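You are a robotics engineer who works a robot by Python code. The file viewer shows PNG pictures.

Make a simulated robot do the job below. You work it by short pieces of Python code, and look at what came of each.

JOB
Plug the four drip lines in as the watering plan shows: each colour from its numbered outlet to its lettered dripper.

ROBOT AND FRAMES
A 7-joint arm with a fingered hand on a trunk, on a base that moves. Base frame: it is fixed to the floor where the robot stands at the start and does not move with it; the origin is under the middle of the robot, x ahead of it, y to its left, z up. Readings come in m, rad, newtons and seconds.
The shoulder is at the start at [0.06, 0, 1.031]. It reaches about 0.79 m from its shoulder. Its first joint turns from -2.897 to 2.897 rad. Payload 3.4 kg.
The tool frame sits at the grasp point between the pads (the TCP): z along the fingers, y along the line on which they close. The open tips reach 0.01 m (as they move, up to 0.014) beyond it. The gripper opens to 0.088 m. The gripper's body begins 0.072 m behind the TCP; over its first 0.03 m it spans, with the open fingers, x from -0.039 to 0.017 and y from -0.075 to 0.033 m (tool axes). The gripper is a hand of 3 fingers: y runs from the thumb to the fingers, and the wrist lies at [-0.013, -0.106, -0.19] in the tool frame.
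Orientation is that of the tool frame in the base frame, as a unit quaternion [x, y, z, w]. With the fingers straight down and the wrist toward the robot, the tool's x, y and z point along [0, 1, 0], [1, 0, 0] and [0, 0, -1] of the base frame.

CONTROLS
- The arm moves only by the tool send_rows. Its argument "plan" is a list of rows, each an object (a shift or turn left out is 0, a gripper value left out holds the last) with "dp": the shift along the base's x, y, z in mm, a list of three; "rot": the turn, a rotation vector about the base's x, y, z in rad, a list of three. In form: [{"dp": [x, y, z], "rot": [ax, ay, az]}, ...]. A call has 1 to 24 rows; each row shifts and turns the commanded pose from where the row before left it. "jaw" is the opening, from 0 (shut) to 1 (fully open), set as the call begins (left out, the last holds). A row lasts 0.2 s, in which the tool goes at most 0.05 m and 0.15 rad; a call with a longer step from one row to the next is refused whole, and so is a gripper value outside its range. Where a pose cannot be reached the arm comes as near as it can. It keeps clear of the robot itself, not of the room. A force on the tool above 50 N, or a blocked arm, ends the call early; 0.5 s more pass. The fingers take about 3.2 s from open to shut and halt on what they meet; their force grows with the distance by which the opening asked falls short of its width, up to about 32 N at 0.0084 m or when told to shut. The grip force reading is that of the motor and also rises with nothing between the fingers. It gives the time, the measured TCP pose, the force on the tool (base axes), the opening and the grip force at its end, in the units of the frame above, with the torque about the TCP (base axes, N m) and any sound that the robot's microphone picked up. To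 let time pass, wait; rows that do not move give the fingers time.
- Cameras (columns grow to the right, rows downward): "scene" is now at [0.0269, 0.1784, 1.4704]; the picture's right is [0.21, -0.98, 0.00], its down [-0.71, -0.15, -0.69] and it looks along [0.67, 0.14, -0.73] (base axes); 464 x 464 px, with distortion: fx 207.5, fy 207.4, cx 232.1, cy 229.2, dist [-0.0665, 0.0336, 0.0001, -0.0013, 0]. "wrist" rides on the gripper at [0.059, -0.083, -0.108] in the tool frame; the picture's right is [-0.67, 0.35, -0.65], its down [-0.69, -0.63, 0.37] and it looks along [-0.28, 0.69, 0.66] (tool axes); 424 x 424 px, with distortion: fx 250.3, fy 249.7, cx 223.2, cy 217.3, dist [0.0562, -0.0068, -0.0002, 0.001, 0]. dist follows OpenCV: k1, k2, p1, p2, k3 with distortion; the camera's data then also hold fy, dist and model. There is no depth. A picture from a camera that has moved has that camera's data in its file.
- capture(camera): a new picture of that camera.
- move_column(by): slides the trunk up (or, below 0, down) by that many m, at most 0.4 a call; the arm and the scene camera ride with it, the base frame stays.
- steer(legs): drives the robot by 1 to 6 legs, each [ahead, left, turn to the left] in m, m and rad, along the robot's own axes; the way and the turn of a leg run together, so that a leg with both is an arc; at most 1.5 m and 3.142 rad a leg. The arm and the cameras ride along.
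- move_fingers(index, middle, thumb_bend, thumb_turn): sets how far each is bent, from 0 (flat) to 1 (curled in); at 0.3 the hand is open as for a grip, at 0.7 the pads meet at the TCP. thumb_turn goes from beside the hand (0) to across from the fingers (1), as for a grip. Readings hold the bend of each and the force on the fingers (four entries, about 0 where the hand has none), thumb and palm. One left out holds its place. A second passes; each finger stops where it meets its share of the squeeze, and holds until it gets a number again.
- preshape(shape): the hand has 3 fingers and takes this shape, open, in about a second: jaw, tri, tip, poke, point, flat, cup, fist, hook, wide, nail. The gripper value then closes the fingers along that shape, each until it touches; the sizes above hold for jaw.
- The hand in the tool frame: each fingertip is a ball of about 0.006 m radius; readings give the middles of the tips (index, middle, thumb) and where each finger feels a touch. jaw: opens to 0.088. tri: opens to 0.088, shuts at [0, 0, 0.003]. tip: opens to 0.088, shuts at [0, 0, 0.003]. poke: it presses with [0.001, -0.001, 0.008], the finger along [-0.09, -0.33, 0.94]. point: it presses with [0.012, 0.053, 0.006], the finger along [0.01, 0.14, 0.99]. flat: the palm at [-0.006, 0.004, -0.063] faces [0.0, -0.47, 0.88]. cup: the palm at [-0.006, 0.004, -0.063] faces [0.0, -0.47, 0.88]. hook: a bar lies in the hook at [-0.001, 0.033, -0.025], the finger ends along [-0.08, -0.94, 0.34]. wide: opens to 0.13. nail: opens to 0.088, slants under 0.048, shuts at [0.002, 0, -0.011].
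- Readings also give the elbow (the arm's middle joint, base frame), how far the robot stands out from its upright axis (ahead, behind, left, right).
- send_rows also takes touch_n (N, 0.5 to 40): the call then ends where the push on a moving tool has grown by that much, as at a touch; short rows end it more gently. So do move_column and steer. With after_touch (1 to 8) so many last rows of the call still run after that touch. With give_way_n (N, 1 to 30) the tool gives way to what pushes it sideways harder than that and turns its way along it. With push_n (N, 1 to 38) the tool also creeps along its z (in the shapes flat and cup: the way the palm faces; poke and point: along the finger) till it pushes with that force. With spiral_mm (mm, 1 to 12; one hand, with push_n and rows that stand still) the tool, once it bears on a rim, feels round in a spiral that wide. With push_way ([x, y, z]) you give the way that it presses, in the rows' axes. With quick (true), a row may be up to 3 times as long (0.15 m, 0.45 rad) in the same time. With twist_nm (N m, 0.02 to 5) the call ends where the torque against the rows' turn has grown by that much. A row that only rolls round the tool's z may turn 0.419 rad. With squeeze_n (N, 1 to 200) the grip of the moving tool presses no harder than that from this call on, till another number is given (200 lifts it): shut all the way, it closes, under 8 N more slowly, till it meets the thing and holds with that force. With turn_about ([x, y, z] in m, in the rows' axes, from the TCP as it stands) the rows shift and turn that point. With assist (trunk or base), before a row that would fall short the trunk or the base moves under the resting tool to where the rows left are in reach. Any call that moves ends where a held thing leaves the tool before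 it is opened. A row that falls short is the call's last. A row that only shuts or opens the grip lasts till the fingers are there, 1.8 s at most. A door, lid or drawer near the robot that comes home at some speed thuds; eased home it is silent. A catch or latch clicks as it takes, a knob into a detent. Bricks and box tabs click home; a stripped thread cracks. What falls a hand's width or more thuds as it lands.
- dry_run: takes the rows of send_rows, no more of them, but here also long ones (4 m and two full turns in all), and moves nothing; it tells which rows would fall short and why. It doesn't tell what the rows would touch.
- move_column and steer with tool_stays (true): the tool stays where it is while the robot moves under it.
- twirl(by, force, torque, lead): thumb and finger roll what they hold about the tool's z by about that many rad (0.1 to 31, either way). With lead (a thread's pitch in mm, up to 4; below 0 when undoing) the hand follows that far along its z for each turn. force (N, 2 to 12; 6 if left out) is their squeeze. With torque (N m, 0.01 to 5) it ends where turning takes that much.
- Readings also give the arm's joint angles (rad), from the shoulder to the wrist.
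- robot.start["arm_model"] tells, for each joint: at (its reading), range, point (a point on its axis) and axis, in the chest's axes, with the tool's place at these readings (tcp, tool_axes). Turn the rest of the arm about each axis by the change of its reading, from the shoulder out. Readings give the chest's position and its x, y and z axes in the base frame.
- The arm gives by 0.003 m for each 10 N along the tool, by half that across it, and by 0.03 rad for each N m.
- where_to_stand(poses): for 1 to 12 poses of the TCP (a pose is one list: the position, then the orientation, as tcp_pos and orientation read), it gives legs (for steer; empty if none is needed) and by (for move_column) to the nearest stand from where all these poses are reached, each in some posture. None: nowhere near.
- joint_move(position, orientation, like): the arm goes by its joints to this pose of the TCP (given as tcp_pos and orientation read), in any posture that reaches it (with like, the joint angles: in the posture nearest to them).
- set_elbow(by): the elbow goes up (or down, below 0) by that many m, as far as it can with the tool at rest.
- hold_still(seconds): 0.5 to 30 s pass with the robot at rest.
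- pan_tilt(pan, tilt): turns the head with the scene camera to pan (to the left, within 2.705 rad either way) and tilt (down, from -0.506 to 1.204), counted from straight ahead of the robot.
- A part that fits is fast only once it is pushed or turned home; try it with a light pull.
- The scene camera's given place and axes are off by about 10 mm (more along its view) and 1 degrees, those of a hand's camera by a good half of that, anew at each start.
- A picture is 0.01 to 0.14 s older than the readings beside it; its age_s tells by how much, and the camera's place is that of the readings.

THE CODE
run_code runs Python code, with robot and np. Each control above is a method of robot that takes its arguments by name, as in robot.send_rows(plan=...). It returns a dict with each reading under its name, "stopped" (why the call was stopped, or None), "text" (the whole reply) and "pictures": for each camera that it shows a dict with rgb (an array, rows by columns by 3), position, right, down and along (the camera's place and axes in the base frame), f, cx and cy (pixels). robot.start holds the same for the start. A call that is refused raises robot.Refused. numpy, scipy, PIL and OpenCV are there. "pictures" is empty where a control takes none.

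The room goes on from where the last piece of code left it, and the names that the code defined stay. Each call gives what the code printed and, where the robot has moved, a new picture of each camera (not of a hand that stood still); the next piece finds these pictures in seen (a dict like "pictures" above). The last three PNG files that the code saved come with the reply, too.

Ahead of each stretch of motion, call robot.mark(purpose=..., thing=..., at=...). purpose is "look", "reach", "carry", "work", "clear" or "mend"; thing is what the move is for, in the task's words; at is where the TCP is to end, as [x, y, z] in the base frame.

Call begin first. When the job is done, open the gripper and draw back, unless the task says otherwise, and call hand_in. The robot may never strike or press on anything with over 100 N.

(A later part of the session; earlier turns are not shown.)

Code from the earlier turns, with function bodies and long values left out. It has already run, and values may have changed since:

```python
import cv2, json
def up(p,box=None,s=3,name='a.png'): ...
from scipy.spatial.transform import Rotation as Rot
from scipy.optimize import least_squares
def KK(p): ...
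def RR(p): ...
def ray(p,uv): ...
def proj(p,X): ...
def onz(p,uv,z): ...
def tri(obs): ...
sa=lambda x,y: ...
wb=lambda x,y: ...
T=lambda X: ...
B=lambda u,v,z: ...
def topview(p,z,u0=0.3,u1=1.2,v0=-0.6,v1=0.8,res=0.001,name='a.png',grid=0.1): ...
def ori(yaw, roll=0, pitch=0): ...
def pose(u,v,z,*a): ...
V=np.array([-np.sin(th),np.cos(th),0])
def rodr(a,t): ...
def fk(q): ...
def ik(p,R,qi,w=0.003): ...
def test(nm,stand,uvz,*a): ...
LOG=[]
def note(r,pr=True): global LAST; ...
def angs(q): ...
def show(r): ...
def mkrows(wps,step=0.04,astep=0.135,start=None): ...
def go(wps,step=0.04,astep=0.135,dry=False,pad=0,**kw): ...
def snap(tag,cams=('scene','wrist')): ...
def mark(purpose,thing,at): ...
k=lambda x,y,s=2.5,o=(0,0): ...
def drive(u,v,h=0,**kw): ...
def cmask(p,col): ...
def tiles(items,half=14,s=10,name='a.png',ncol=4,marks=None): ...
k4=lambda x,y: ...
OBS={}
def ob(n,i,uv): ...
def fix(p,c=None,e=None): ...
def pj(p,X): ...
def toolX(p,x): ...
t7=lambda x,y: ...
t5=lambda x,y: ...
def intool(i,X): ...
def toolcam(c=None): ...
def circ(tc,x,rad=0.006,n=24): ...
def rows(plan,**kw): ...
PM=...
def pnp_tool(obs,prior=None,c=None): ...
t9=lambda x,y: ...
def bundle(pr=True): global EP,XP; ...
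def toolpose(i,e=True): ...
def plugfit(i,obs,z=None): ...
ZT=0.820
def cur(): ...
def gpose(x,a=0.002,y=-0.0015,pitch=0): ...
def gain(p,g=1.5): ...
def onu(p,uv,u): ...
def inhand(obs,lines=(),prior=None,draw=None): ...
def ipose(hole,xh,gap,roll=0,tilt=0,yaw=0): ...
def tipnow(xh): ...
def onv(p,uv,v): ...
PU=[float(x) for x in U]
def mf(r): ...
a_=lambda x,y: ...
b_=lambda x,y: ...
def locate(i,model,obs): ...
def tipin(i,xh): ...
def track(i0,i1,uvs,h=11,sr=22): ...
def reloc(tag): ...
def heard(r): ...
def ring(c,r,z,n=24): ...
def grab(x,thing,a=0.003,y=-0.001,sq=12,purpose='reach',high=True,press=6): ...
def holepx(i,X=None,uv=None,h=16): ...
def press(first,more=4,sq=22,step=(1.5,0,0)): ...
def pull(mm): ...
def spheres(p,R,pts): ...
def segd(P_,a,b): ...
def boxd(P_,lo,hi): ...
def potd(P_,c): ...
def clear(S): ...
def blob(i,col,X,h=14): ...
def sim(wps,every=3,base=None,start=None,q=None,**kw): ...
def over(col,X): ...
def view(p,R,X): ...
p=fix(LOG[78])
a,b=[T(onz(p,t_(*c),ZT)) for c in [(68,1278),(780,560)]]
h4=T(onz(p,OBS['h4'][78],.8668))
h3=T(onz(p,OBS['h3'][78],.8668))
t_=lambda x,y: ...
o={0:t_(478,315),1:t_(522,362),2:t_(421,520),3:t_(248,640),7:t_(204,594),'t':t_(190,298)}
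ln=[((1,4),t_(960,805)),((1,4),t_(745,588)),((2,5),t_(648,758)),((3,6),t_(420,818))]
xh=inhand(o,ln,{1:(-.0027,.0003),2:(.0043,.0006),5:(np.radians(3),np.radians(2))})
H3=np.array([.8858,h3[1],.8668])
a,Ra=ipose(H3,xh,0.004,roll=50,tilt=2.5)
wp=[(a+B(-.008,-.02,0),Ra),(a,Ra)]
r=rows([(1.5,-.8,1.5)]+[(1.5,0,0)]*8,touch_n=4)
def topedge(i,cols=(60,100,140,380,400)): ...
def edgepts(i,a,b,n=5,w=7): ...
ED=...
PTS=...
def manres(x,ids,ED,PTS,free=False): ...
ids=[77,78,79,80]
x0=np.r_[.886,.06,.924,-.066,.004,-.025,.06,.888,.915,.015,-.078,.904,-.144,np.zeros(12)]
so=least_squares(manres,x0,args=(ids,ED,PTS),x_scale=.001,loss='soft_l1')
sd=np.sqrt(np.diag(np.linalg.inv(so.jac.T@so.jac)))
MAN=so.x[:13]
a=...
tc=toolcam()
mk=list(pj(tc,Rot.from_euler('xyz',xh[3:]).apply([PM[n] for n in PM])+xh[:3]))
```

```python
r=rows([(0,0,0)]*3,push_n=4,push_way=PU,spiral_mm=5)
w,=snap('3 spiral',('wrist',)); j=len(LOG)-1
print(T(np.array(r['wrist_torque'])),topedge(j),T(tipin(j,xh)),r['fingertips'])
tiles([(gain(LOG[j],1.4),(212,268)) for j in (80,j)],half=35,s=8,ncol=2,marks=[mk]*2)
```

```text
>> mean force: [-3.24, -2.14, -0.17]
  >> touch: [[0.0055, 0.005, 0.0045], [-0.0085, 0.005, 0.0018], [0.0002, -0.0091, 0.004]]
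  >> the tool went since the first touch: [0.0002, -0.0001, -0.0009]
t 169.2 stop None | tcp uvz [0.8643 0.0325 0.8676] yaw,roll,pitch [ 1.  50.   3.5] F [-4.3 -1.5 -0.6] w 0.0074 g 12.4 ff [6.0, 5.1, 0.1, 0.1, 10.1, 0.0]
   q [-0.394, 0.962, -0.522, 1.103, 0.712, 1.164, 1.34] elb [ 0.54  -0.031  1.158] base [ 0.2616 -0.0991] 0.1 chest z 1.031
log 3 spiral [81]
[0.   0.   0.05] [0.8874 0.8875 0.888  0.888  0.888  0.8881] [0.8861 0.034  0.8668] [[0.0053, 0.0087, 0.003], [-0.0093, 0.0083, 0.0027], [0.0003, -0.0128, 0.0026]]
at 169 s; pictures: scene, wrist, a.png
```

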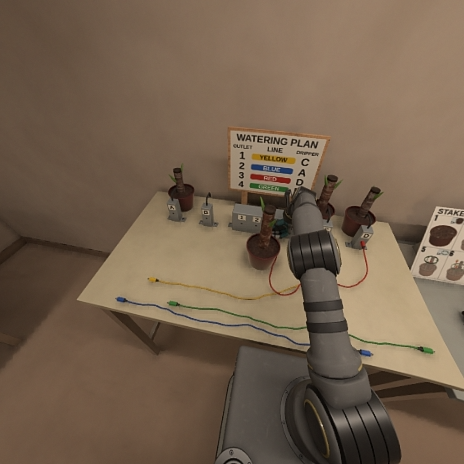

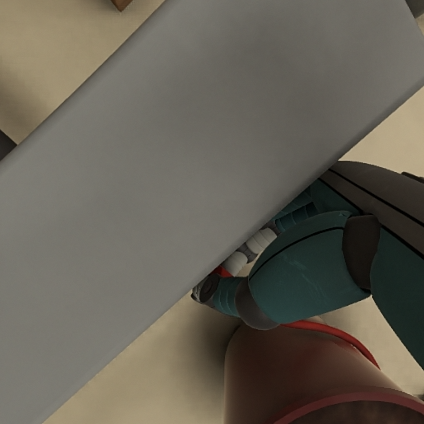

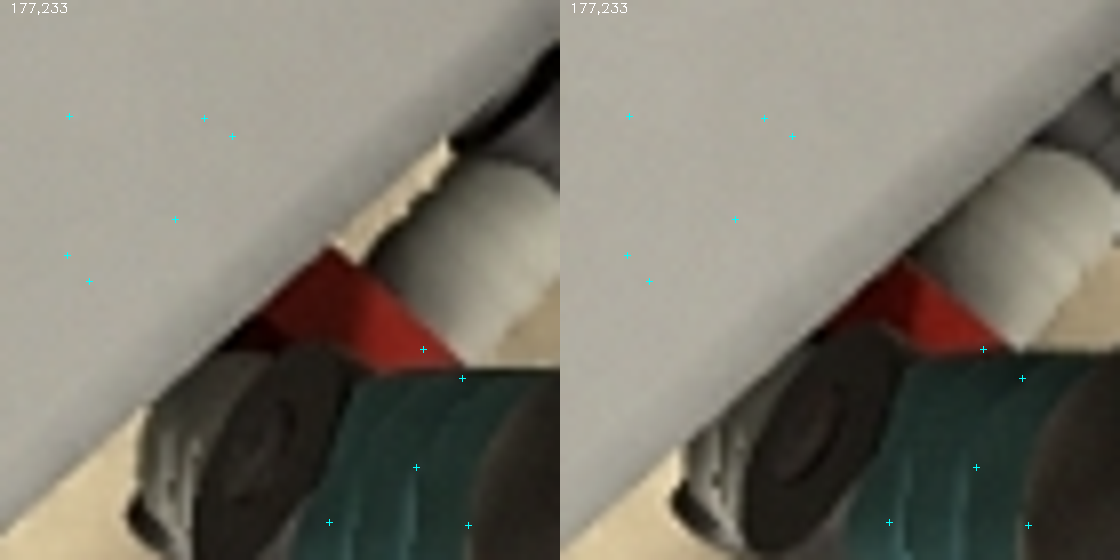

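```python
p,R=cur(); Rl=Rot.from_rotvec(-V*np.radians(11))*R
wp=[(p+B(-.008,0,0),R),(B(.838,.022,.869),Rl)]; _=sim(wp,step=0.007,astep=0.05,every=2)
print(view(*wp[-1],[(.8865,.0353,.868),(.8865,-.0254,.868)]))
mark('mend','red line, plug at outlet 3',wp[-1][0])
r=go(wp,step=0.007,astep=0.05)
w,=snap('3 back',('wrist',)); i=len(LOG)-1; print(T(cur()[0]))
up(gain(w,1.3),(40,40,320,340),4,'b.png'); tiles([(gain(w,1.4),(205,260))],half=32,s=16,ncol=1)
```

```text
0 [0.861 0.03  0.867] e0.000 [-0.4   0.94 -0.53  1.13  0.71  1.16  1.33] elb [ 0.54 -0.03  1.16] {'stem': 34, 'leaf': 37, 'pot': 37, 'man': 7}
2 [0.849 0.029 0.867] e0.000 [-0.45  0.84 -0.53  1.32  0.72  1.02  1.27] elb [ 0.52 -0.03  1.18] {'stem': 35, 'leaf': 38, 'pot': 23, 'man': 21}
4 [0.84  0.024 0.869] e0.000 [-0.48  0.74 -0.52  1.51  0.75  0.85  1.17] elb [ 0.51 -0.03  1.2 ] {'stem': 36, 'pot': 13, 'man': 30}
5 [0.838 0.022 0.869] e0.000 [-0.48  0.71 -0.52  1.55  0.76  0.81  1.15] elb [ 0.5  -0.03  1.21] {'stem': 36, 'pot': 12, 'man': 32}
{'stem': (34, 0), 'leaf': (37, 0), 'pot': (12, 5), 'man': (7, 0), 'sign': (48, 0), 'plants': (105, 0)}
[[140.0, 219.0], [223.0, 143.0]]
  >> joints allow a turn about the tool's z of: [1.047, -0.524]
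  >> stopped in row 6: the held thing left the tool; the commanded pose is now the measured one
t 170.6 stop stopped in row 6: the held thing left the tool; the commanded pose is now the measured one | tcp uvz [0.8422 0.0246 0.8677] yaw,roll,pitch [ 1.1 50.  13. ] F [ 0.3 -0.5 -0.8] w 0.0001 g 4.7 ff [0.1, 0.0, 0.0, 0.1, 0.0, 0.0]
   q [-0.475, 0.744, -0.513, 1.503, 0.752, 0.846, 1.173] elb [ 0.503 -0.026  1.203] base [ 0.2616 -0.0991] 0.1 chest z 1.031
log 3 back [82]
[0.8405 0.025  0.8677]
at 171 s; pictures: scene, wrist, b.png, a.png
```

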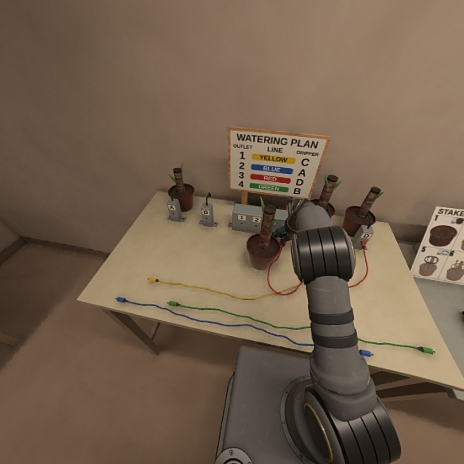

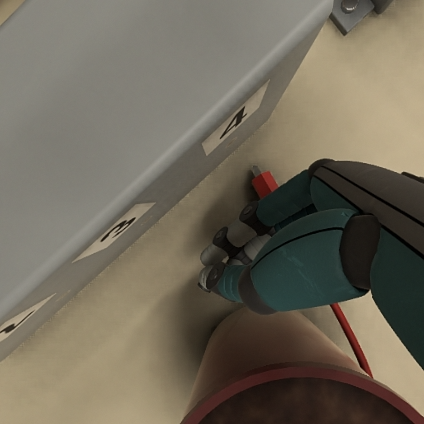

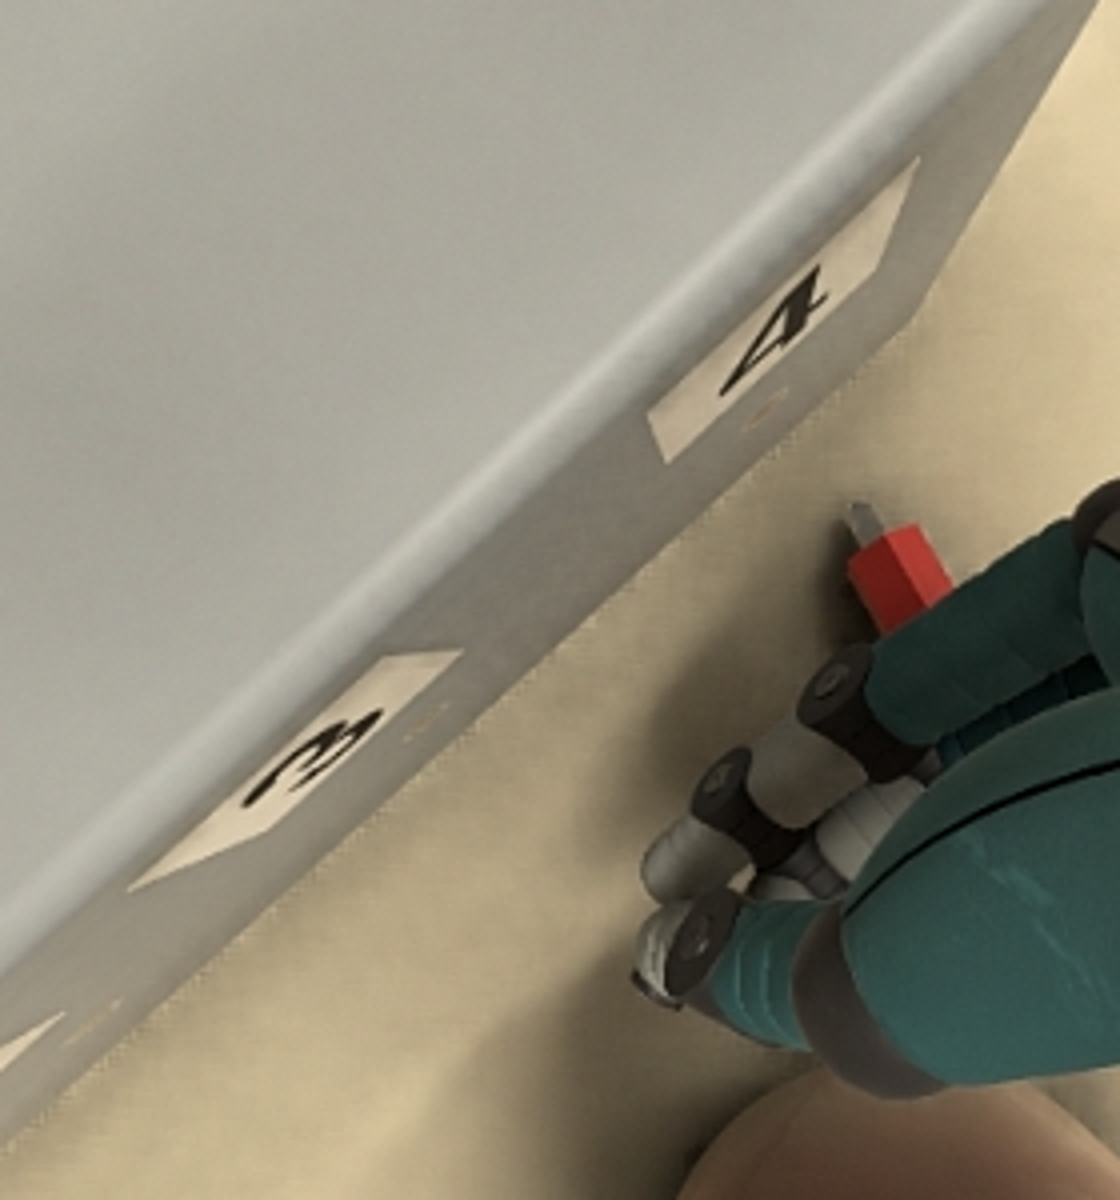

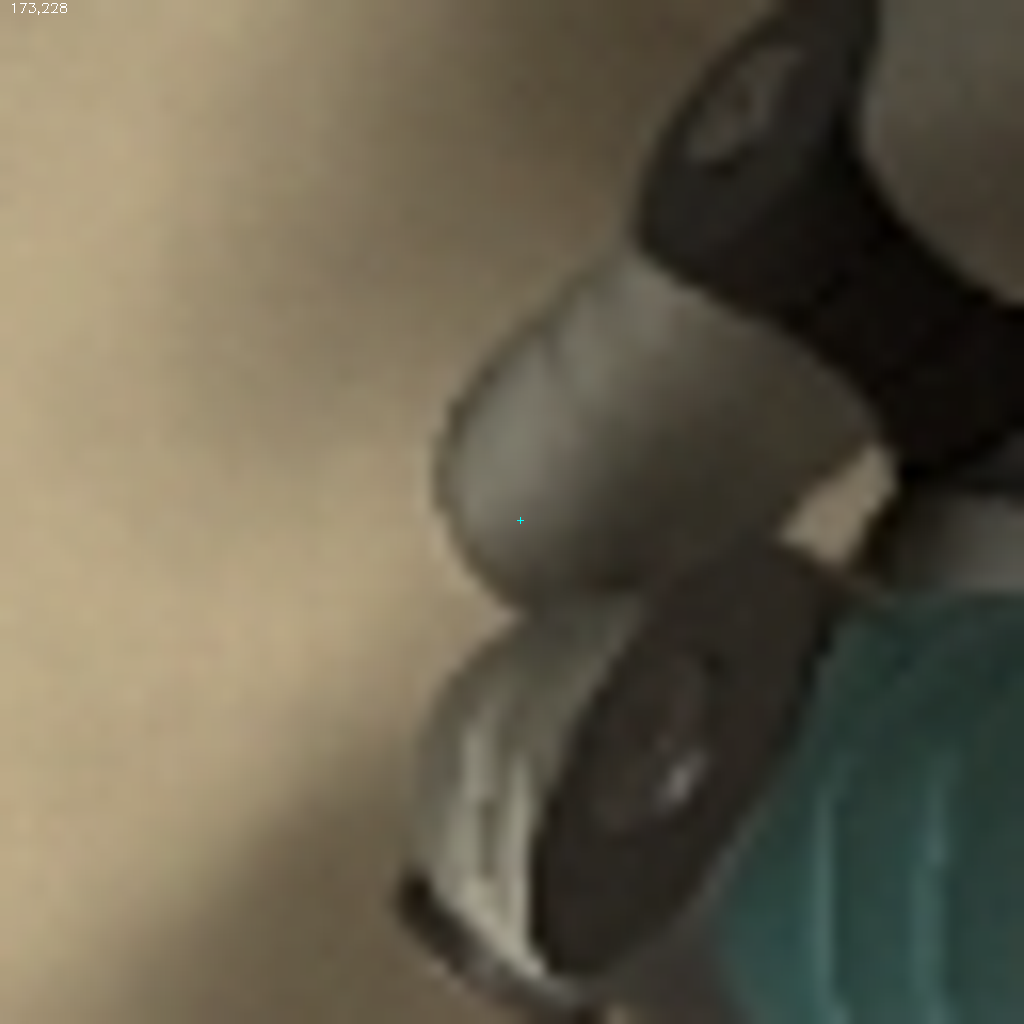

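```python
t_=lambda x,y:k(x,y,4,(40,40))
PTS[82]={'h4':t_(767,409),'h3':t_(427,722),'bl':t_(665,465),'br':t_(877,273),'tr':t_(921,155),'tl':t_(645,413),'cs':(349.3,6.5)}
ED[82]={'fb':edgepts(82,(15,347),(255,130)),'rv':edgepts(82,(280,100),(325,22))}
ids=[77,78,79,80,82]
so=least_squares(manres,np.r_[MAN,np.zeros(15)],args=(ids,ED,PTS),x_scale=.001,loss='soft_l1'); MAN=so.x[:13]; print(MAN,(so.x[13:].reshape(-1,3)*1e3).round(1),np.abs(so.fun).max())
ob('holeB',75,holepx(75,XP['holeB'],h=9))
for j in (74,75): print('B',T(onu(fix(LOG[j]),OBS['holeB'][j],.8865)))
tiles([(gain(LOG[82],1.5),(268,187)),(gain(LOG[75],1.3),(305,108)),(gain(LOG[74],1.3),(277,135))],half=30,s=8,ncol=3)
p=fix(LOG[82]); print([T(onz(p,c,.822))[:2] for c in [(333,305),(352,340),(368,374)]])
```

```text
[ 0.8866  0.0593  0.9246 -0.0657  0.0038 -0.0255  0.0609  0.8884  0.9147  0.0153 -0.0784  0.904  -0.1439] [[ 0.7 -0.4 -0.3]
 [-0.3  0.5 -0.2]
 [-0.2 -0.   0. ]
 [-0.5 -0.   0. ]
 [ 0.3 -0.   0.2]] 7.515653515291708
hole px 75 [320.9429  92.2857] pred [321.3697  92.4834] area 35
B [0.8865 0.3053 0.8704]
B [0.8865 0.3034 0.8705]
[array([ 0.7549, -0.009 ]), array([ 0.7261, -0.0018]), array([0.6994, 0.0065])]
at 171 s; pictures: a.png
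```

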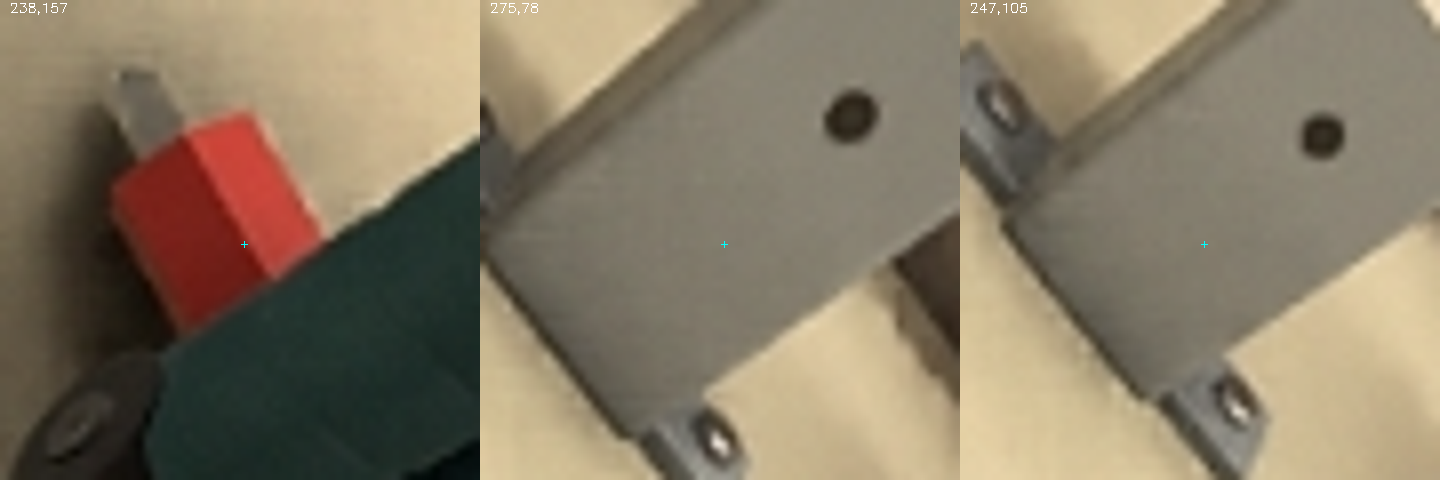

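```python
for j,o_,c in ((75,(275,78),[(20,262),(135,428)]),(74,(247,105),[(50,235),(175,392)])):
    p=fix(LOG[j]); print([T(onu(p,k(*x,8,o_),.886)) for x in c],T(onu(p,OBS['holeB'][j],.885)))
p=fix(LOG[66]); print('66',[T(onz(p,c,.82)) for c in edgepts(66,(15,157),(78,135),3)],T(onu(p,OBS['hC'][66],.884)),T(onu(p,OBS['hC'][66],.885)),T(p['position']))
t_=lambda x,y:k(x,y,8,(238,157)); p=fix(LOG[82])
a=T(onz(p,t_(186,125),.833)); b=T(onz(p,t_(275,275),.833)); c=T(onz(p,t_(112,187),.833)); print(a,b,c,T(onz(p,t_(130,78),.8265)),np.degrees(np.arctan2(*(a-b)[1::-1])))
yaw=np.degrees(np.arctan2(*(a-b)[1::-1])); ctr=(a+c)/2-.012*np.array([np.cos(np.radians(yaw)),np.sin(np.radians(yaw)),0]); print(ctr)
p0,R0=cur(); R1=ori(5,50,8); R2=ori(yaw+180); rv=(R2*R1.inv()).as_rotvec(); print(rv,np.linalg.norm(rv))
if rv[2]<0: rv=rv*(1-2*np.pi/np.linalg.norm(rv))
Rf=lambda f:Rot.from_rotvec(rv*f)*R1
wp=[(B(.842,-.03,.885),R1),(B(.825,-.075,.90),Rf(.3)),(B(.825,-.07,.895),Rf(.65)),(B(ctr[0]-.005,ctr[1],.868),R2)]
pe,Re,qe=sim(wp,step=.02); go(wp,step=.02,dry=True)
_=sim([(B(ctr[0]-.005,ctr[1],.83),R2),(B(.84,-.02,.87),ori(175)),(B(.858,.035,.873),ori(180)),(B(.87,.035,.873),ori(180,0,-6))],start=(pe,Re),q=qe,step=.012)
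```

```text
[array([0.886 , 0.3186, 0.8244]), array([0.886 , 0.2881, 0.8227])] [0.885  0.3038 0.8708]
[array([0.886 , 0.3229, 0.823 ]), array([0.886 , 0.2897, 0.8228])] [0.885  0.3056 0.8709]
66 [array([ 0.8857, -0.1593,  0.82  ]), array([ 0.8855, -0.1724,  0.82  ]), array([ 0.8854, -0.1884,  0.82  ])] [ 0.884  -0.1751  0.8698] [ 0.885  -0.1767  0.8684] [ 0.8391 -0.1066  0.9321]
[ 0.8625 -0.0327  0.833 ] [ 0.8483 -0.0299  0.833 ] [ 0.8629 -0.0248  0.833 ] [ 0.8685 -0.0329  0.8265] -10.946418012533377
[ 0.8509 -0.0265  0.833 ]
[ 0.2841 -1.2306  2.6647] 2.9488697622272984
0 [0.841 0.016 0.871] e0.000 [-0.46  0.74 -0.52  1.49  0.74  0.88  1.18] elb [ 0.51 -0.03  1.2 ] {'pot': 19, 'man': 29}
3 [ 0.842 -0.036  0.887] e0.000 [-0.33  0.78 -0.54  1.36  0.7   1.09  1.12] elb [ 0.52 -0.05  1.2 ] {'man': 28}
6 [ 0.832 -0.063  0.896] e0.000 [-0.23  0.71 -0.47  1.42  0.69  1.01  0.65] elb [ 0.51 -0.07  1.21] {'man': 32}
9 [ 0.825 -0.075  0.9  ] e0.000 [-0.14  0.67 -0.38  1.46  0.71  0.96  0.19] elb [ 0.51 -0.09  1.22] {'man': 33}
12 [ 0.825 -0.074  0.899] e0.000 [-0.05  0.67 -0.27  1.45  0.74  0.94 -0.24] elb [ 0.51 -0.1   1.21] {'man': 20}
15 [ 0.825 -0.072  0.897] e0.000 [ 0.04  0.69 -0.17  1.42  0.76  0.95 -0.65] elb [ 0.51 -0.12  1.21] {'man': 15}
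18 [ 0.826 -0.067  0.893] e0.000 [ 0.1   0.72 -0.08  1.37  0.76  0.99 -1.04] elb [ 0.52 -0.13  1.2 ] {'man': 9}
21 [ 0.833 -0.053  0.884] e0.000 [ 0.13  0.78  0.01  1.29  0.72  1.04 -1.38] elb [ 0.53 -0.13  1.19] {'man': 9}
24 [ 0.844 -0.031  0.87 ] e0.000 [ 0.12  0.87  0.08  1.18  0.66  1.09 -1.69] elb [ 0.54 -0.13  1.17] {'pot': 35, 'man': 10}
25 [ 0.846 -0.026  0.868] e0.000 [ 0.11  0.89  0.09  1.16  0.65  1.1  -1.74] elb [ 0.55 -0.13  1.17] {'pot': 32, 'man': 9}
{'stem': (45, 0), 'leaf': (48, 0), 'pot': (19, 0), 'man': (8, 19), 'sign': (75, 3), 'plants': (63, 25)}
21 every row is in reach
fingertips at the last pose, as now bent (base frame): [[0.775, 0.331, 0.865], [0.789, 0.331, 0.866], [0.782, 0.322, 0.866]]
0 [ 0.846 -0.026  0.862] e0.000 [ 0.11  0.9   0.09  1.16  0.65  1.09 -1.75] elb [ 0.55 -0.13  1.17] {'pot': 32, 'man': 5}
3 [ 0.846 -0.026  0.833] e0.000 [ 0.12  0.96  0.1   1.15  0.65  1.05 -1.8 ] elb [ 0.56 -0.13  1.15] {'pot': 31, 'man': 1}
6 [ 0.84  -0.022  0.867] e0.000 [ 0.11  0.91  0.1   1.13  0.62  1.15 -1.79] elb [ 0.55 -0.12  1.16] {'pot': 23, 'man': 13}
9 [0.845 0.011 0.872] e0.000 [ 0.05  0.95  0.11  1.03  0.6   1.19 -1.75] elb [ 0.56 -0.11  1.15] {'pot': 15, 'man': 13}
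12 [0.864 0.035 0.873] e0.000 [-0.    1.02  0.12  0.9   0.59  1.18 -1.75] elb [ 0.56 -0.1   1.14] {'pot': 29, 'man': 3}
13 [0.87  0.035 0.873] e0.000 [ 0.    1.01  0.13  0.93  0.59  1.14 -1.78] elb [ 0.56 -0.1   1.14] {'pot': 33, 'man': -2}
{'stem': (51, 9), 'leaf': (76, 12), 'pot': (15, 8), 'man': (-2, 13), 'sign': (70, 11), 'plants': (61, 4)}
at 171 s; pictures: scene, wrist
```

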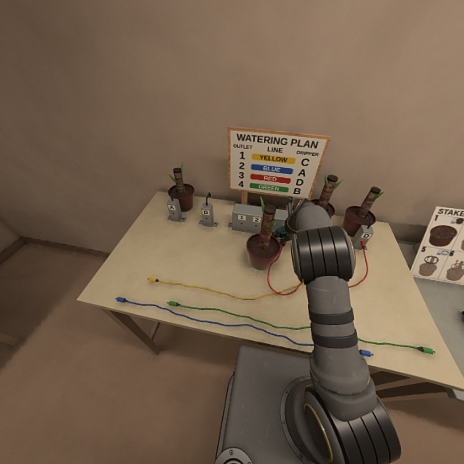

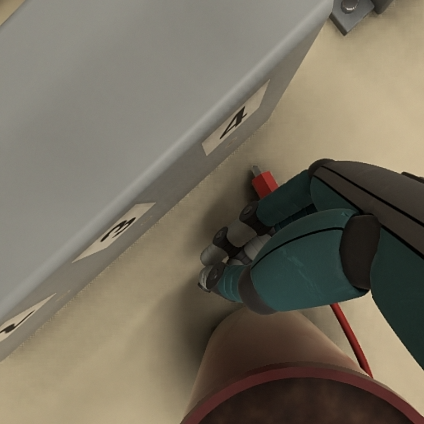

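```python
R2=ori(166); rv=(R2*R1.inv()).as_rotvec(); print(rv)
wp=[(B(.842,-.03,.887),R1),(B(.818,-.078,.905),Rf(.3)),(B(.815,-.072,.905),Rf(.65)),(B(.84,-.026,.874),R2)]
_=sim(wp,step=.02,every=30)
mark('mend','red line, left plug',B(.846,-.026,.83))
r=go(wp,step=.02,astep=.145,jaw=0.36)
w,=snap('over rL rev',('wrist',)); i=len(LOG)-1; print(T(cur()[0]))
up(gain(w,1.3),None,2.8,'b.png')
```

```text
[ 0.2477 -1.2207  2.6197]
0 [0.841 0.016 0.871] e0.000 [-0.46  0.74 -0.52  1.49  0.74  0.88  1.18] elb [ 0.51 -0.03  1.2 ] {'pot': 19, 'man': 29}
25 [ 0.84  -0.026  0.874] e0.000 [ 0.11  0.83  0.08  1.24  0.68  1.05 -1.72] elb [ 0.54 -0.12  1.18] {'pot': 28, 'man': 17}
{'stem': (45, 0), 'leaf': (48, 0), 'pot': (19, 0), 'man': (17, 23), 'sign': (75, 3), 'plants': (75, 25)}
  >> joints allow a turn about the tool's z of: [3.142, -0.524]
t 176.0 stop None | tcp uvz [ 0.8406 -0.0274  0.8748] yaw,roll,pitch [165.9   0.2   0. ] F [-0.   0.7 -0.4] w 0.0303 g 0.1 ff [0.0, 0.0, 0.0, 0.0, 0.0, 0.0]
   q [0.126, 0.836, 0.108, 1.232, 0.648, 1.045, -1.705] elb [ 0.541 -0.124  1.181] base [ 0.2616 -0.0991] 0.1 chest z 1.0323
log over rL rev [83]
[ 0.8403 -0.028   0.8745]
at 176 s; pictures: scene, wrist, b.png
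```

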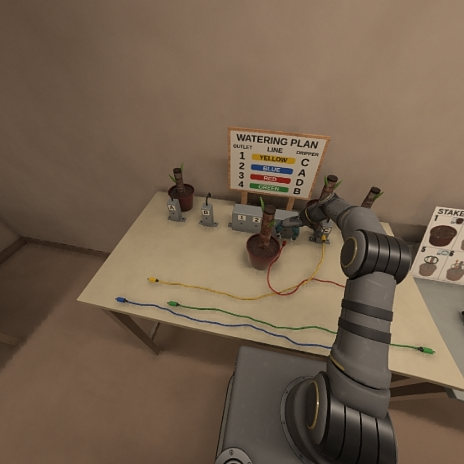

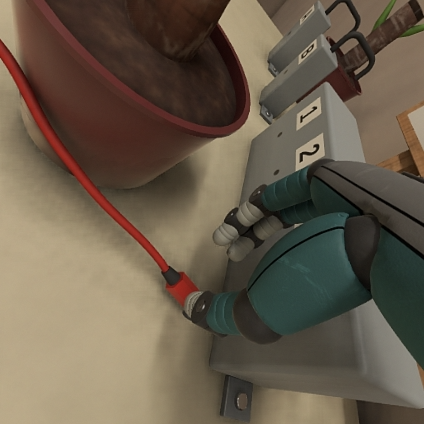

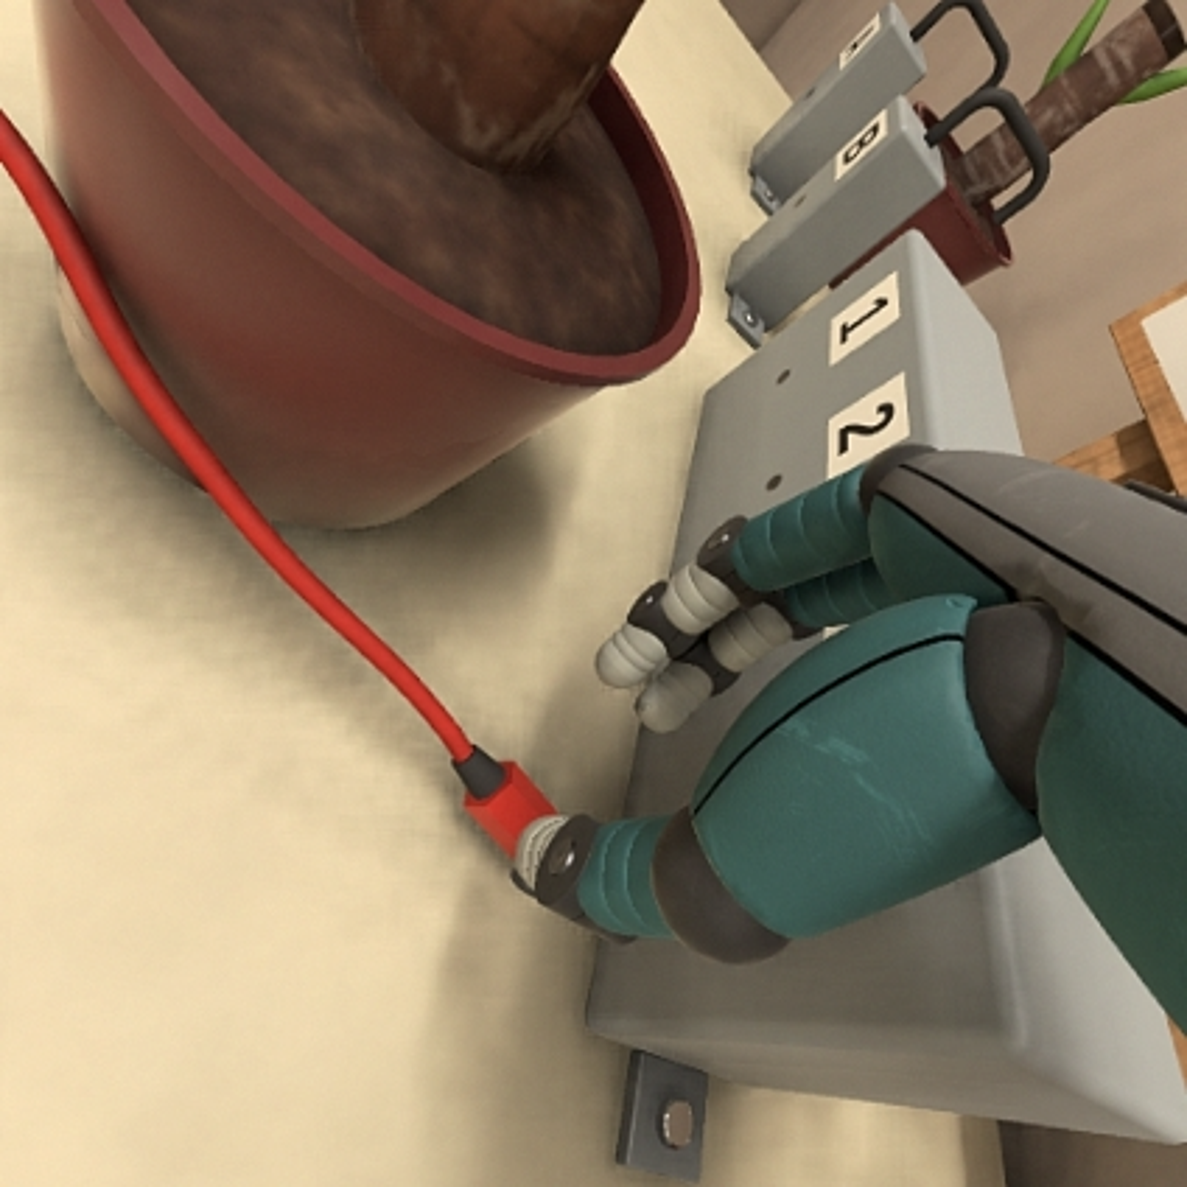

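```python
p=fix(LOG[83])
for n,v in (('h1',.156),('h2',.096)):
    ob(n,83,holepx(83,B(.886,v,.869),h=9)); print(n,[T(onu(p,OBS[n][83],u)) for u in (.885,.886)])
print('bottom',[T(onz(p,c,.8212)) for c in edgepts(83,(250,150),(241,198),2)+edgepts(83,(227,268),(212,350),2)],'screw',T(onz(p,k(680,1124,2.8),.826)))
tiles([(gain(LOG[83],1.3),(180,286))],half=28,s=16,ncol=1)
```

```text
hole px 83 [279.5 134. ] pred [279.5182 133.9874] area 10
h1 [array([0.885 , 0.1539, 0.8699]), array([0.886, 0.156, 0.869])]
hole px 83 [276. 172.] pred [276.3424 171.4128] area 19
h2 [array([0.885 , 0.0939, 0.8696]), array([0.886 , 0.0954, 0.8686])]
bottom [array([0.8865, 0.1714, 0.8212]), array([0.8859, 0.0895, 0.8212]), array([0.8859, 0.0076, 0.8212]), array([ 0.8857, -0.0552,  0.8212])] screw [ 0.9164 -0.078   0.826 ]
at 176 s; pictures: a.png
```

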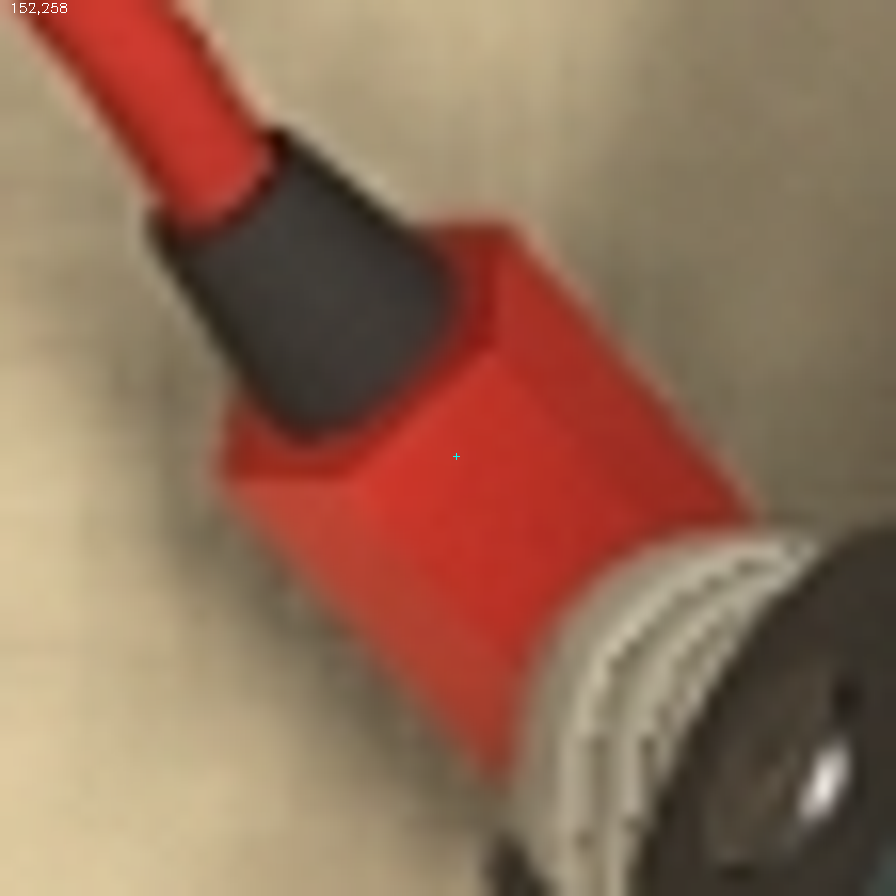

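```python
PM['B']=(.0222,0,0); PM['T']=(-.0203,0,0)
t_=lambda x,y:k(x,y,16,(152,258))
o={0:t_(505,215),1:t_(497,348),2:t_(355,480),3:t_(214,482),'B':t_(213,175)}
ln=[((0,8),t_(765,520)),((3,6),t_(490,790))]
tp,R=toolpose(83,False)
xx=inhand(o,ln,{2:(tp[2]-.8274,.0005)}); c=T(tp+R.apply(xx[:3])); yaw=166-np.degrees(xx[5]); print(c,yaw)
c[:2]=(c[:2]*2+ctr[:2])/3; yaw=168
g,Rg=gpose([c[0],c[1],yaw],a=-.0045,y=-.001); print(T(g))
r=go([(g+[0,0,.02],Rg),(g+[0,0,.003],Rg)],step=.005,touch_n=3)
w,=snap('at rL rev',('wrist',)); i=len(LOG)-1; print(T(cur()[0]),T(np.array(r['wrist_torque'])))
tiles([(gain(w,1.3),(212,262))],half=45,s=10,ncol=1)
```

```text
centre [-8.9  1.8 46.6] rpy [-30.5  15.5  -0.3] sd [0.6 0.3 0.5] [1.8 2.6 1.7] tip [10.2  1.7 41.3] res [-0.4  0.5 -0.4 -0.7 -0.8 -0.3  0.7 -0.4  0.9  1.1 -2.3  2.  -0.8]
[ 0.8492 -0.0285  0.8278] 166.29247822210505
[ 0.8456 -0.0259  0.83  ]
  >> joints allow a turn about the tool's z of: [3.142, -0.524]
t 178.8 stop None | tcp uvz [ 0.8468 -0.0239  0.8334] yaw,roll,pitch [168.2   0.2  -0.4] F [ 0.3  0.4 -0.7] w 0.0303 g 0.1 ff [0.0, 0.0, 0.0, 0.0, 0.0, 0.1]
   q [0.127, 0.953, 0.126, 1.171, 0.641, 1.016, -1.772] elb [ 0.553 -0.131  1.156] base [ 0.2616 -0.0991] 0.1 chest z 1.0323
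log at rL rev [84]
[ 0.8468 -0.0244  0.8337] [-0.005   0.0132  0.    ]
at 179 s; pictures: scene, wrist, a.png
```

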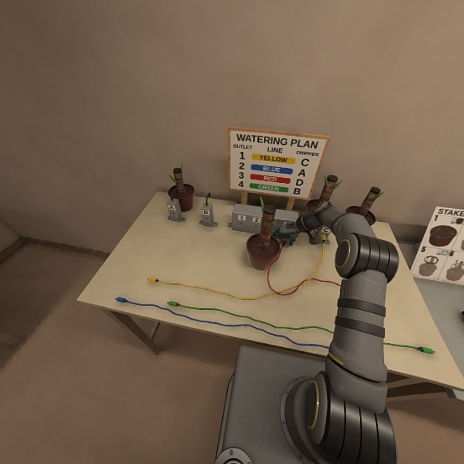

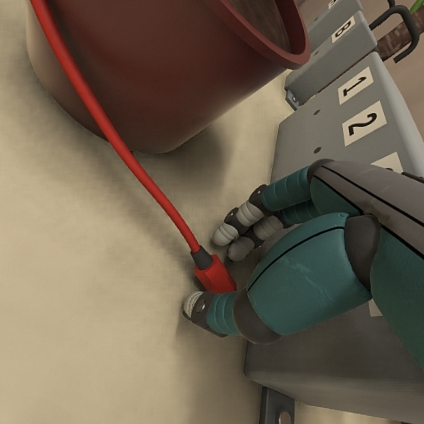

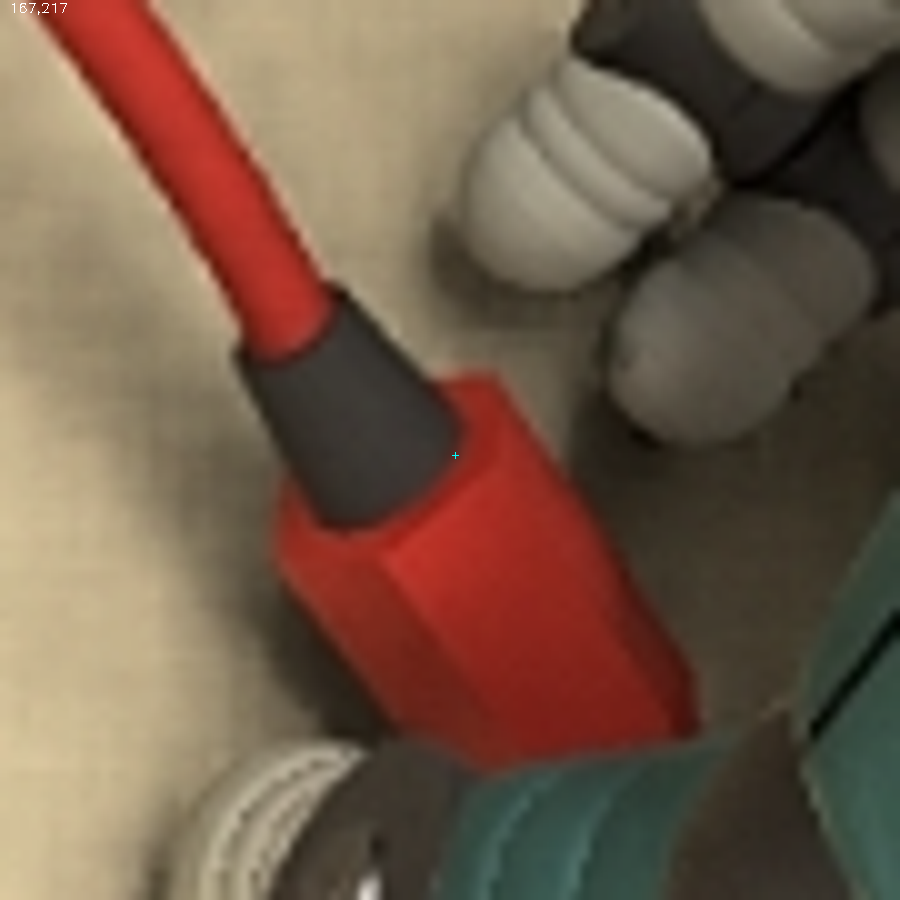

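```python
t_=lambda x,y:k(x,y,10,(167,217))
o={0:t_(497,370),1:t_(520,432),2:t_(381,553),3:t_(272,557),'B':t_(286,318),8:t_(697,680)}
ln=[((0,8),t_(600,530)),((3,6),t_(398,742)),((2,5),t_(505,765)),((1,4),t_(678,735))]
xx=inhand(o,ln); R_=Rot.from_euler('xyz',xx[3:]); print(R_.apply([PM['T'],(-.012,-.00375,.0065),(-.012,.00375,.0065)])+xx[:3],'table at',toolpose(i,False)[0][2]-ZT)
p=fix(LOG[84])
for n,v in (('h1',.156),('h2',.096)):
    ob(n,84,holepx(84,B(.886,v,.869),h=9)); print(n,[T(onu(p,OBS[n][84],u)) for u in (.886,.887)])
```

```text
centre [-0.3 -7.2 -1.8] rpy [-31.8  16.9   3.2] sd [0.5 0.7 0.9] [1.  0.8 0.7] tip [18.6 -6.1 -7.5] res [ 0.7 -1.  -3.3  4.7  0.3  0.5 -1.1 -0.5  0.5 -2.3 -0.6  1.1  0.  -1.   4.2 -0.7]
[[-0.0197 -0.0083  0.0041]
 [-0.0096 -0.0074  0.0089]
 [-0.0111 -0.0011  0.0051]] table at 0.013711772870067418
hole px 84 [316.2143 111.8571] pred [314.4418 112.1581] area 14
h1 [array([0.886 , 0.1542, 0.8708]), array([0.887 , 0.1564, 0.8702])]
hole px 84 [317.2308 149.6538] pred [314.9128 149.9067] area 26
h2 [array([0.886 , 0.0945, 0.871 ]), array([0.887 , 0.0961, 0.8704])]
at 179 s; pictures: none, as the robot has not moved
```

```python
o.pop(1)
inhand(o,ln); xx=inhand(o,ln,{2:(.0025,.0007)})
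_,R=cur(); dt=xx[:3]-np.array([-.004,-.0012,.0028]); dw=T(R.apply(dt))*1000; print(dt,dw)
if np.abs(dw).max()<4:
    r=rows([tuple(dw*.5),tuple(dw*.5)]+[(0,0,0)]*6,jaw=0,squeeze_n=12)
    w,=snap('closed rL rev',('wrist',)); i=len(LOG)-1; print(T(cur()[0]),r['fingertips'],T(np.array(r['wrist_torque'])))
    tiles([(gain(w,1.3),(212,262))],half=45,s=10,ncol=1)
```

```text
centre [-1.  -6.2 -0.4] rpy [-34.5  16.4   2.4] sd [0.6 0.7 1. ] [1.1 0.9 0.8] tip [17.9 -5.4 -6. ] res [ 0.5  0.1 -1.   1.7 -1.3 -0.2 -0.  -0.7 -0.1  0.6  0.1  0.   3.  -1.6]
centre [-2.1 -4.8  1.6] rpy [-34.7  15.4   3. ] sd [0.4 0.4 0.6] [1.2 0.9 0.8] tip [16.9 -3.8 -3.7] res [ 0.1  0.7 -1.4  1.1 -0.8 -0.5  0.1 -0.1 -0.4  0.6 -0.7  1.1  3.2 -2.1 -1.3]
[ 0.0019 -0.0036 -0.0012] [-2.5675 -3.1373  1.2002]
  >> mean force: [-0.08, -0.15, 0.32]
  >> touch: [[0.0054, 0.0079, 0.003], [-0.009, 0.0058, 0.0038], [0.0, -0.0063, 0.0027]]
t 180.7 stop None | tcp uvz [ 0.845  -0.0248  0.8347] yaw,roll,pitch [168.2   0.2  -0.4] F [ 0.1 -0.   0.6] w 0.0066 g 11.4 ff [6.4, 5.9, 0.0, 0.1, 12.5, 0.1]
   q [0.134, 0.942, 0.127, 1.189, 0.641, 1.012, -1.778] elb [ 0.552 -0.128  1.159] base [ 0.2616 -0.0991] 0.1 chest z 1.0323
log closed rL rev [85]
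[ 0.8438 -0.0276  0.834 ] [[0.0051, 0.0109, 0.0029], [-0.0097, 0.0088, 0.0031], [0.001, -0.0097, 0.0031]] [-0.0099  0.0265  0.    ]
at 181 s; pictures: scene, wrist, a.png
```

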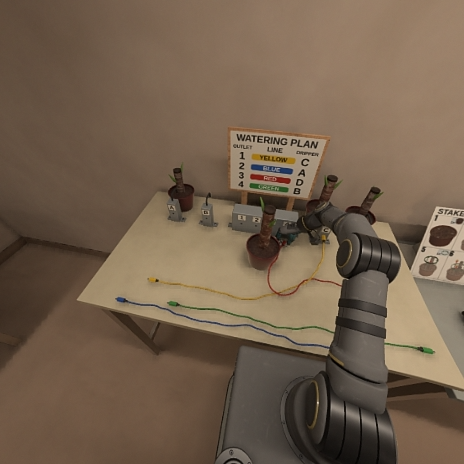

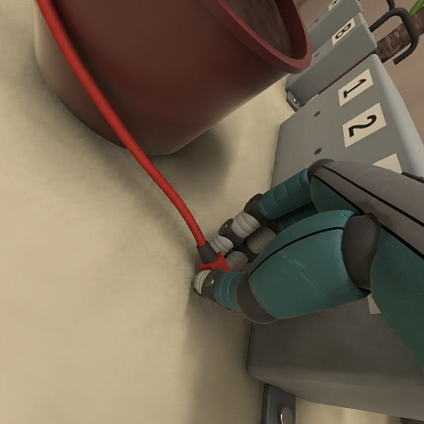

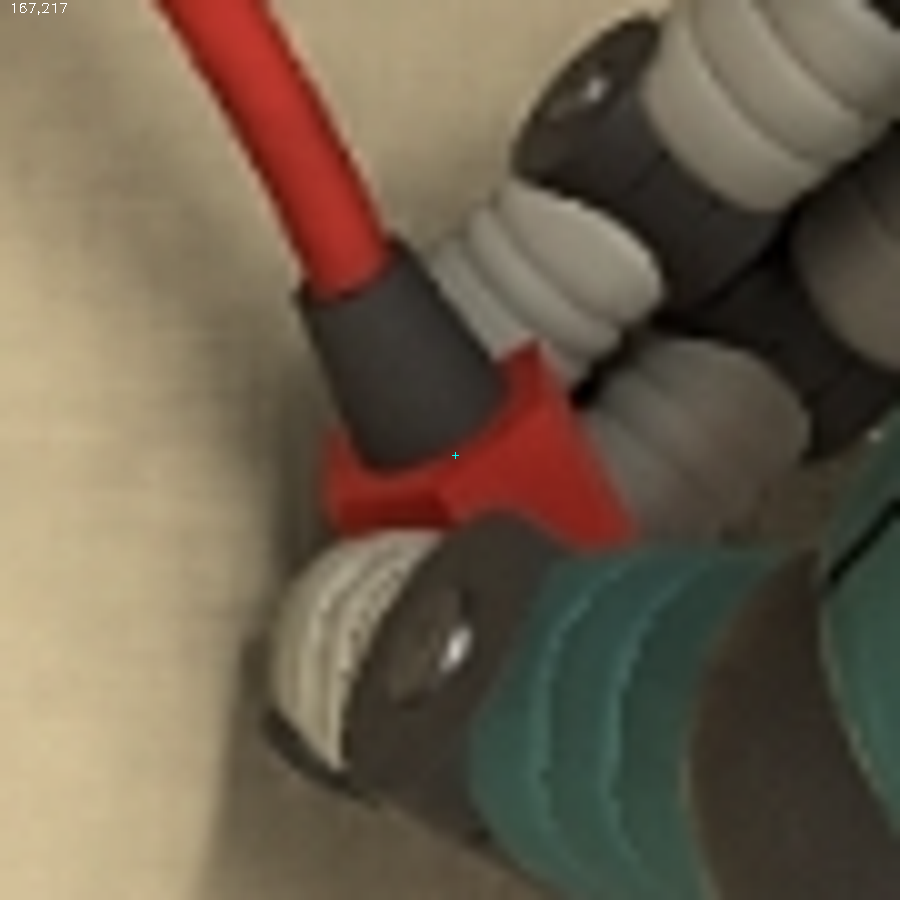

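```python
t_=lambda x,y:k(x,y,10,(167,217))
o={0:t_(536,341),1:t_(548,388),2:t_(436,491),3:t_(325,508),7:t_(324,437),'B':t_(348,263)}
ln=[((0,8),t_(636,535)),((0,8),t_(585,430))]
inhand(o,ln); xh=inhand(o,ln,{1:(-.0002,.0004),5:(np.radians(8),np.radians(2))})
R_=Rot.from_euler('xyz',xh[3:]); print(R_.apply([PM['T'],(-.012,-.00375,.0065),(-.012,.00375,.0065)])+xh[:3],'table at',toolpose(i,False)[0][2]-ZT)
def iposeR(hole,xh,gap,roll=0,tilt=0):
    Rh=Rot.from_euler('xyz',[0,xh[4],xh[5]]); tip=Rh.apply(PM['T'])+xh[:3]
    R=ori(180,roll,-tilt)*Rh.inv(); return B(hole[0]-gap,hole[1],hole[2])-R.apply(tip),R
def touches(r):
    for l in r['text'].split('\n'):
        if l.startswith('touch:'): return np.array(json.loads(l[6:].replace('-,','[9,9,9],').replace(' -]',' [9,9,9]]')))
TT=[touches(r)]
H3=np.array([.886,.0352,.869])
a,Ra=iposeR(H3,xh,0.006); p,R=cur(); print(T(a),angs(Ra.as_quat()))
wp=[(p+[0,0,.012],R),(a+B(-.006,-.055,0),Ra)]
pe,Re,qe=sim(wp,step=.009,astep=.07,every=30); _=sim([(a,Ra),(a+B(.014,0,0),Ra)],start=(pe,Re),q=qe,step=.01)
mark('carry','red line, left plug to outlet 3',a+B(.014,0,0))
r=go(wp,step=.009,astep=.07); TT.append(touches(r))
w,=snap('rL lifted',('wrist',)); i=len(LOG)-1; print(r['fingertips'])
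tiles([(gain(w,1.5),(213,258))],half=24,s=22,ncol=1)
```

```text
centre [-3.6 -1.8  1.8] rpy [-22.6  13.6  10.8] sd [0.7 1.3 1.5] [1.2 1.2 1.3] tip [15.3  1.8 -2.8] res [-0.1 -0.5  0.   2.1  0.6 -1.1 -0.3 -0.7 -0.3  0.5 -0.3 -0.1  0.7 -0.5]
centre [-4.3 -0.3  3.5] rpy [-23.1  14.2   9.5] sd [0.3 0.4 0.5] [1.1 1.1 1. ] tip [14.6  2.9 -1.3] res [-0.6 -0.8 -0.3  2.1  0.8 -1.   0.2 -0.9 -0.  -0.  -0.1  0.6  0.8 -0.7 -0.3  0.8]
[[-0.0237 -0.0036  0.0085]
 [-0.0139 -0.0028  0.0137]
 [-0.0157  0.0039  0.0109]] table at 0.014049772470143718
[0.8546 0.0348 0.8714] [-170.2    2.4  -14. ]
0 [ 0.844 -0.028  0.838] e0.000 [ 0.14  0.93  0.13  1.19  0.64  1.02 -1.78] elb [ 0.55 -0.13  1.16] {'pot': 30, 'man': 3}
8 [ 0.849 -0.02   0.871] e0.000 [ 0.16  0.86  0.2   1.21  0.57  1.06 -2.13] elb [ 0.54 -0.13  1.18] {'pot': 16, 'man': 24}
{'stem': (50, 8), 'leaf': (107, 8), 'pot': (16, 8), 'man': (3, 0), 'sign': (99, 0), 'plants': (68, 0)}
0 [ 0.849 -0.016  0.871] e0.000 [ 0.15  0.86  0.2   1.21  0.57  1.06 -2.12] elb [ 0.54 -0.13  1.18] {'pot': 14, 'man': 24}
3 [0.849 0.011 0.871] e0.000 [ 0.1   0.86  0.21  1.21  0.57  1.03 -2.08] elb [ 0.54 -0.12  1.18] {'stem': 35, 'pot': 4, 'man': 23}
6 [0.855 0.035 0.871] e0.000 [ 0.05  0.89  0.2   1.15  0.56  1.02 -2.03] elb [ 0.55 -0.11  1.17] {'stem': 38, 'pot': 8, 'man': 17}
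8 [0.869 0.035 0.871] e0.000 [ 0.04  0.95  0.19  1.04  0.54  1.06 -2.  ] elb [ 0.56 -0.11  1.16] {'pot': 20, 'man': 4}
{'stem': (34, 4), 'leaf': (76, 6), 'pot': (3, 4), 'man': (4, 8), 'sign': (84, 8), 'plants': (75, 0)}
  >> touch: [[0.0056, 0.008, 0.0027], [-0.0087, 0.0058, 0.0035], [0.0006, -0.006, 0.003]]
  >> joints allow a turn about the tool's z of: [1.047, -0.698]
t 183.0 stop None | tcp uvz [ 0.8484 -0.019   0.8717] yaw,roll,pitch [-170.5    2.3  -13.5] F [-0.8 -0.2 -0.2] w 0.0069 g 11.7 ff [7.2, 5.8, 0.0, 0.1, 13.0, 0.1]
   q [0.14, 0.857, 0.168, 1.203, 0.59, 1.079, -2.128] elb [ 0.54  -0.126  1.177] base [ 0.2616 -0.0991] 0.1 chest z 1.0318
log rL lifted [86]
[[0.0051, 0.0109, 0.0029], [-0.0097, 0.0088, 0.0031], [0.001, -0.0097, 0.0031]]
at 183 s; pictures: scene, wrist, a.png
```

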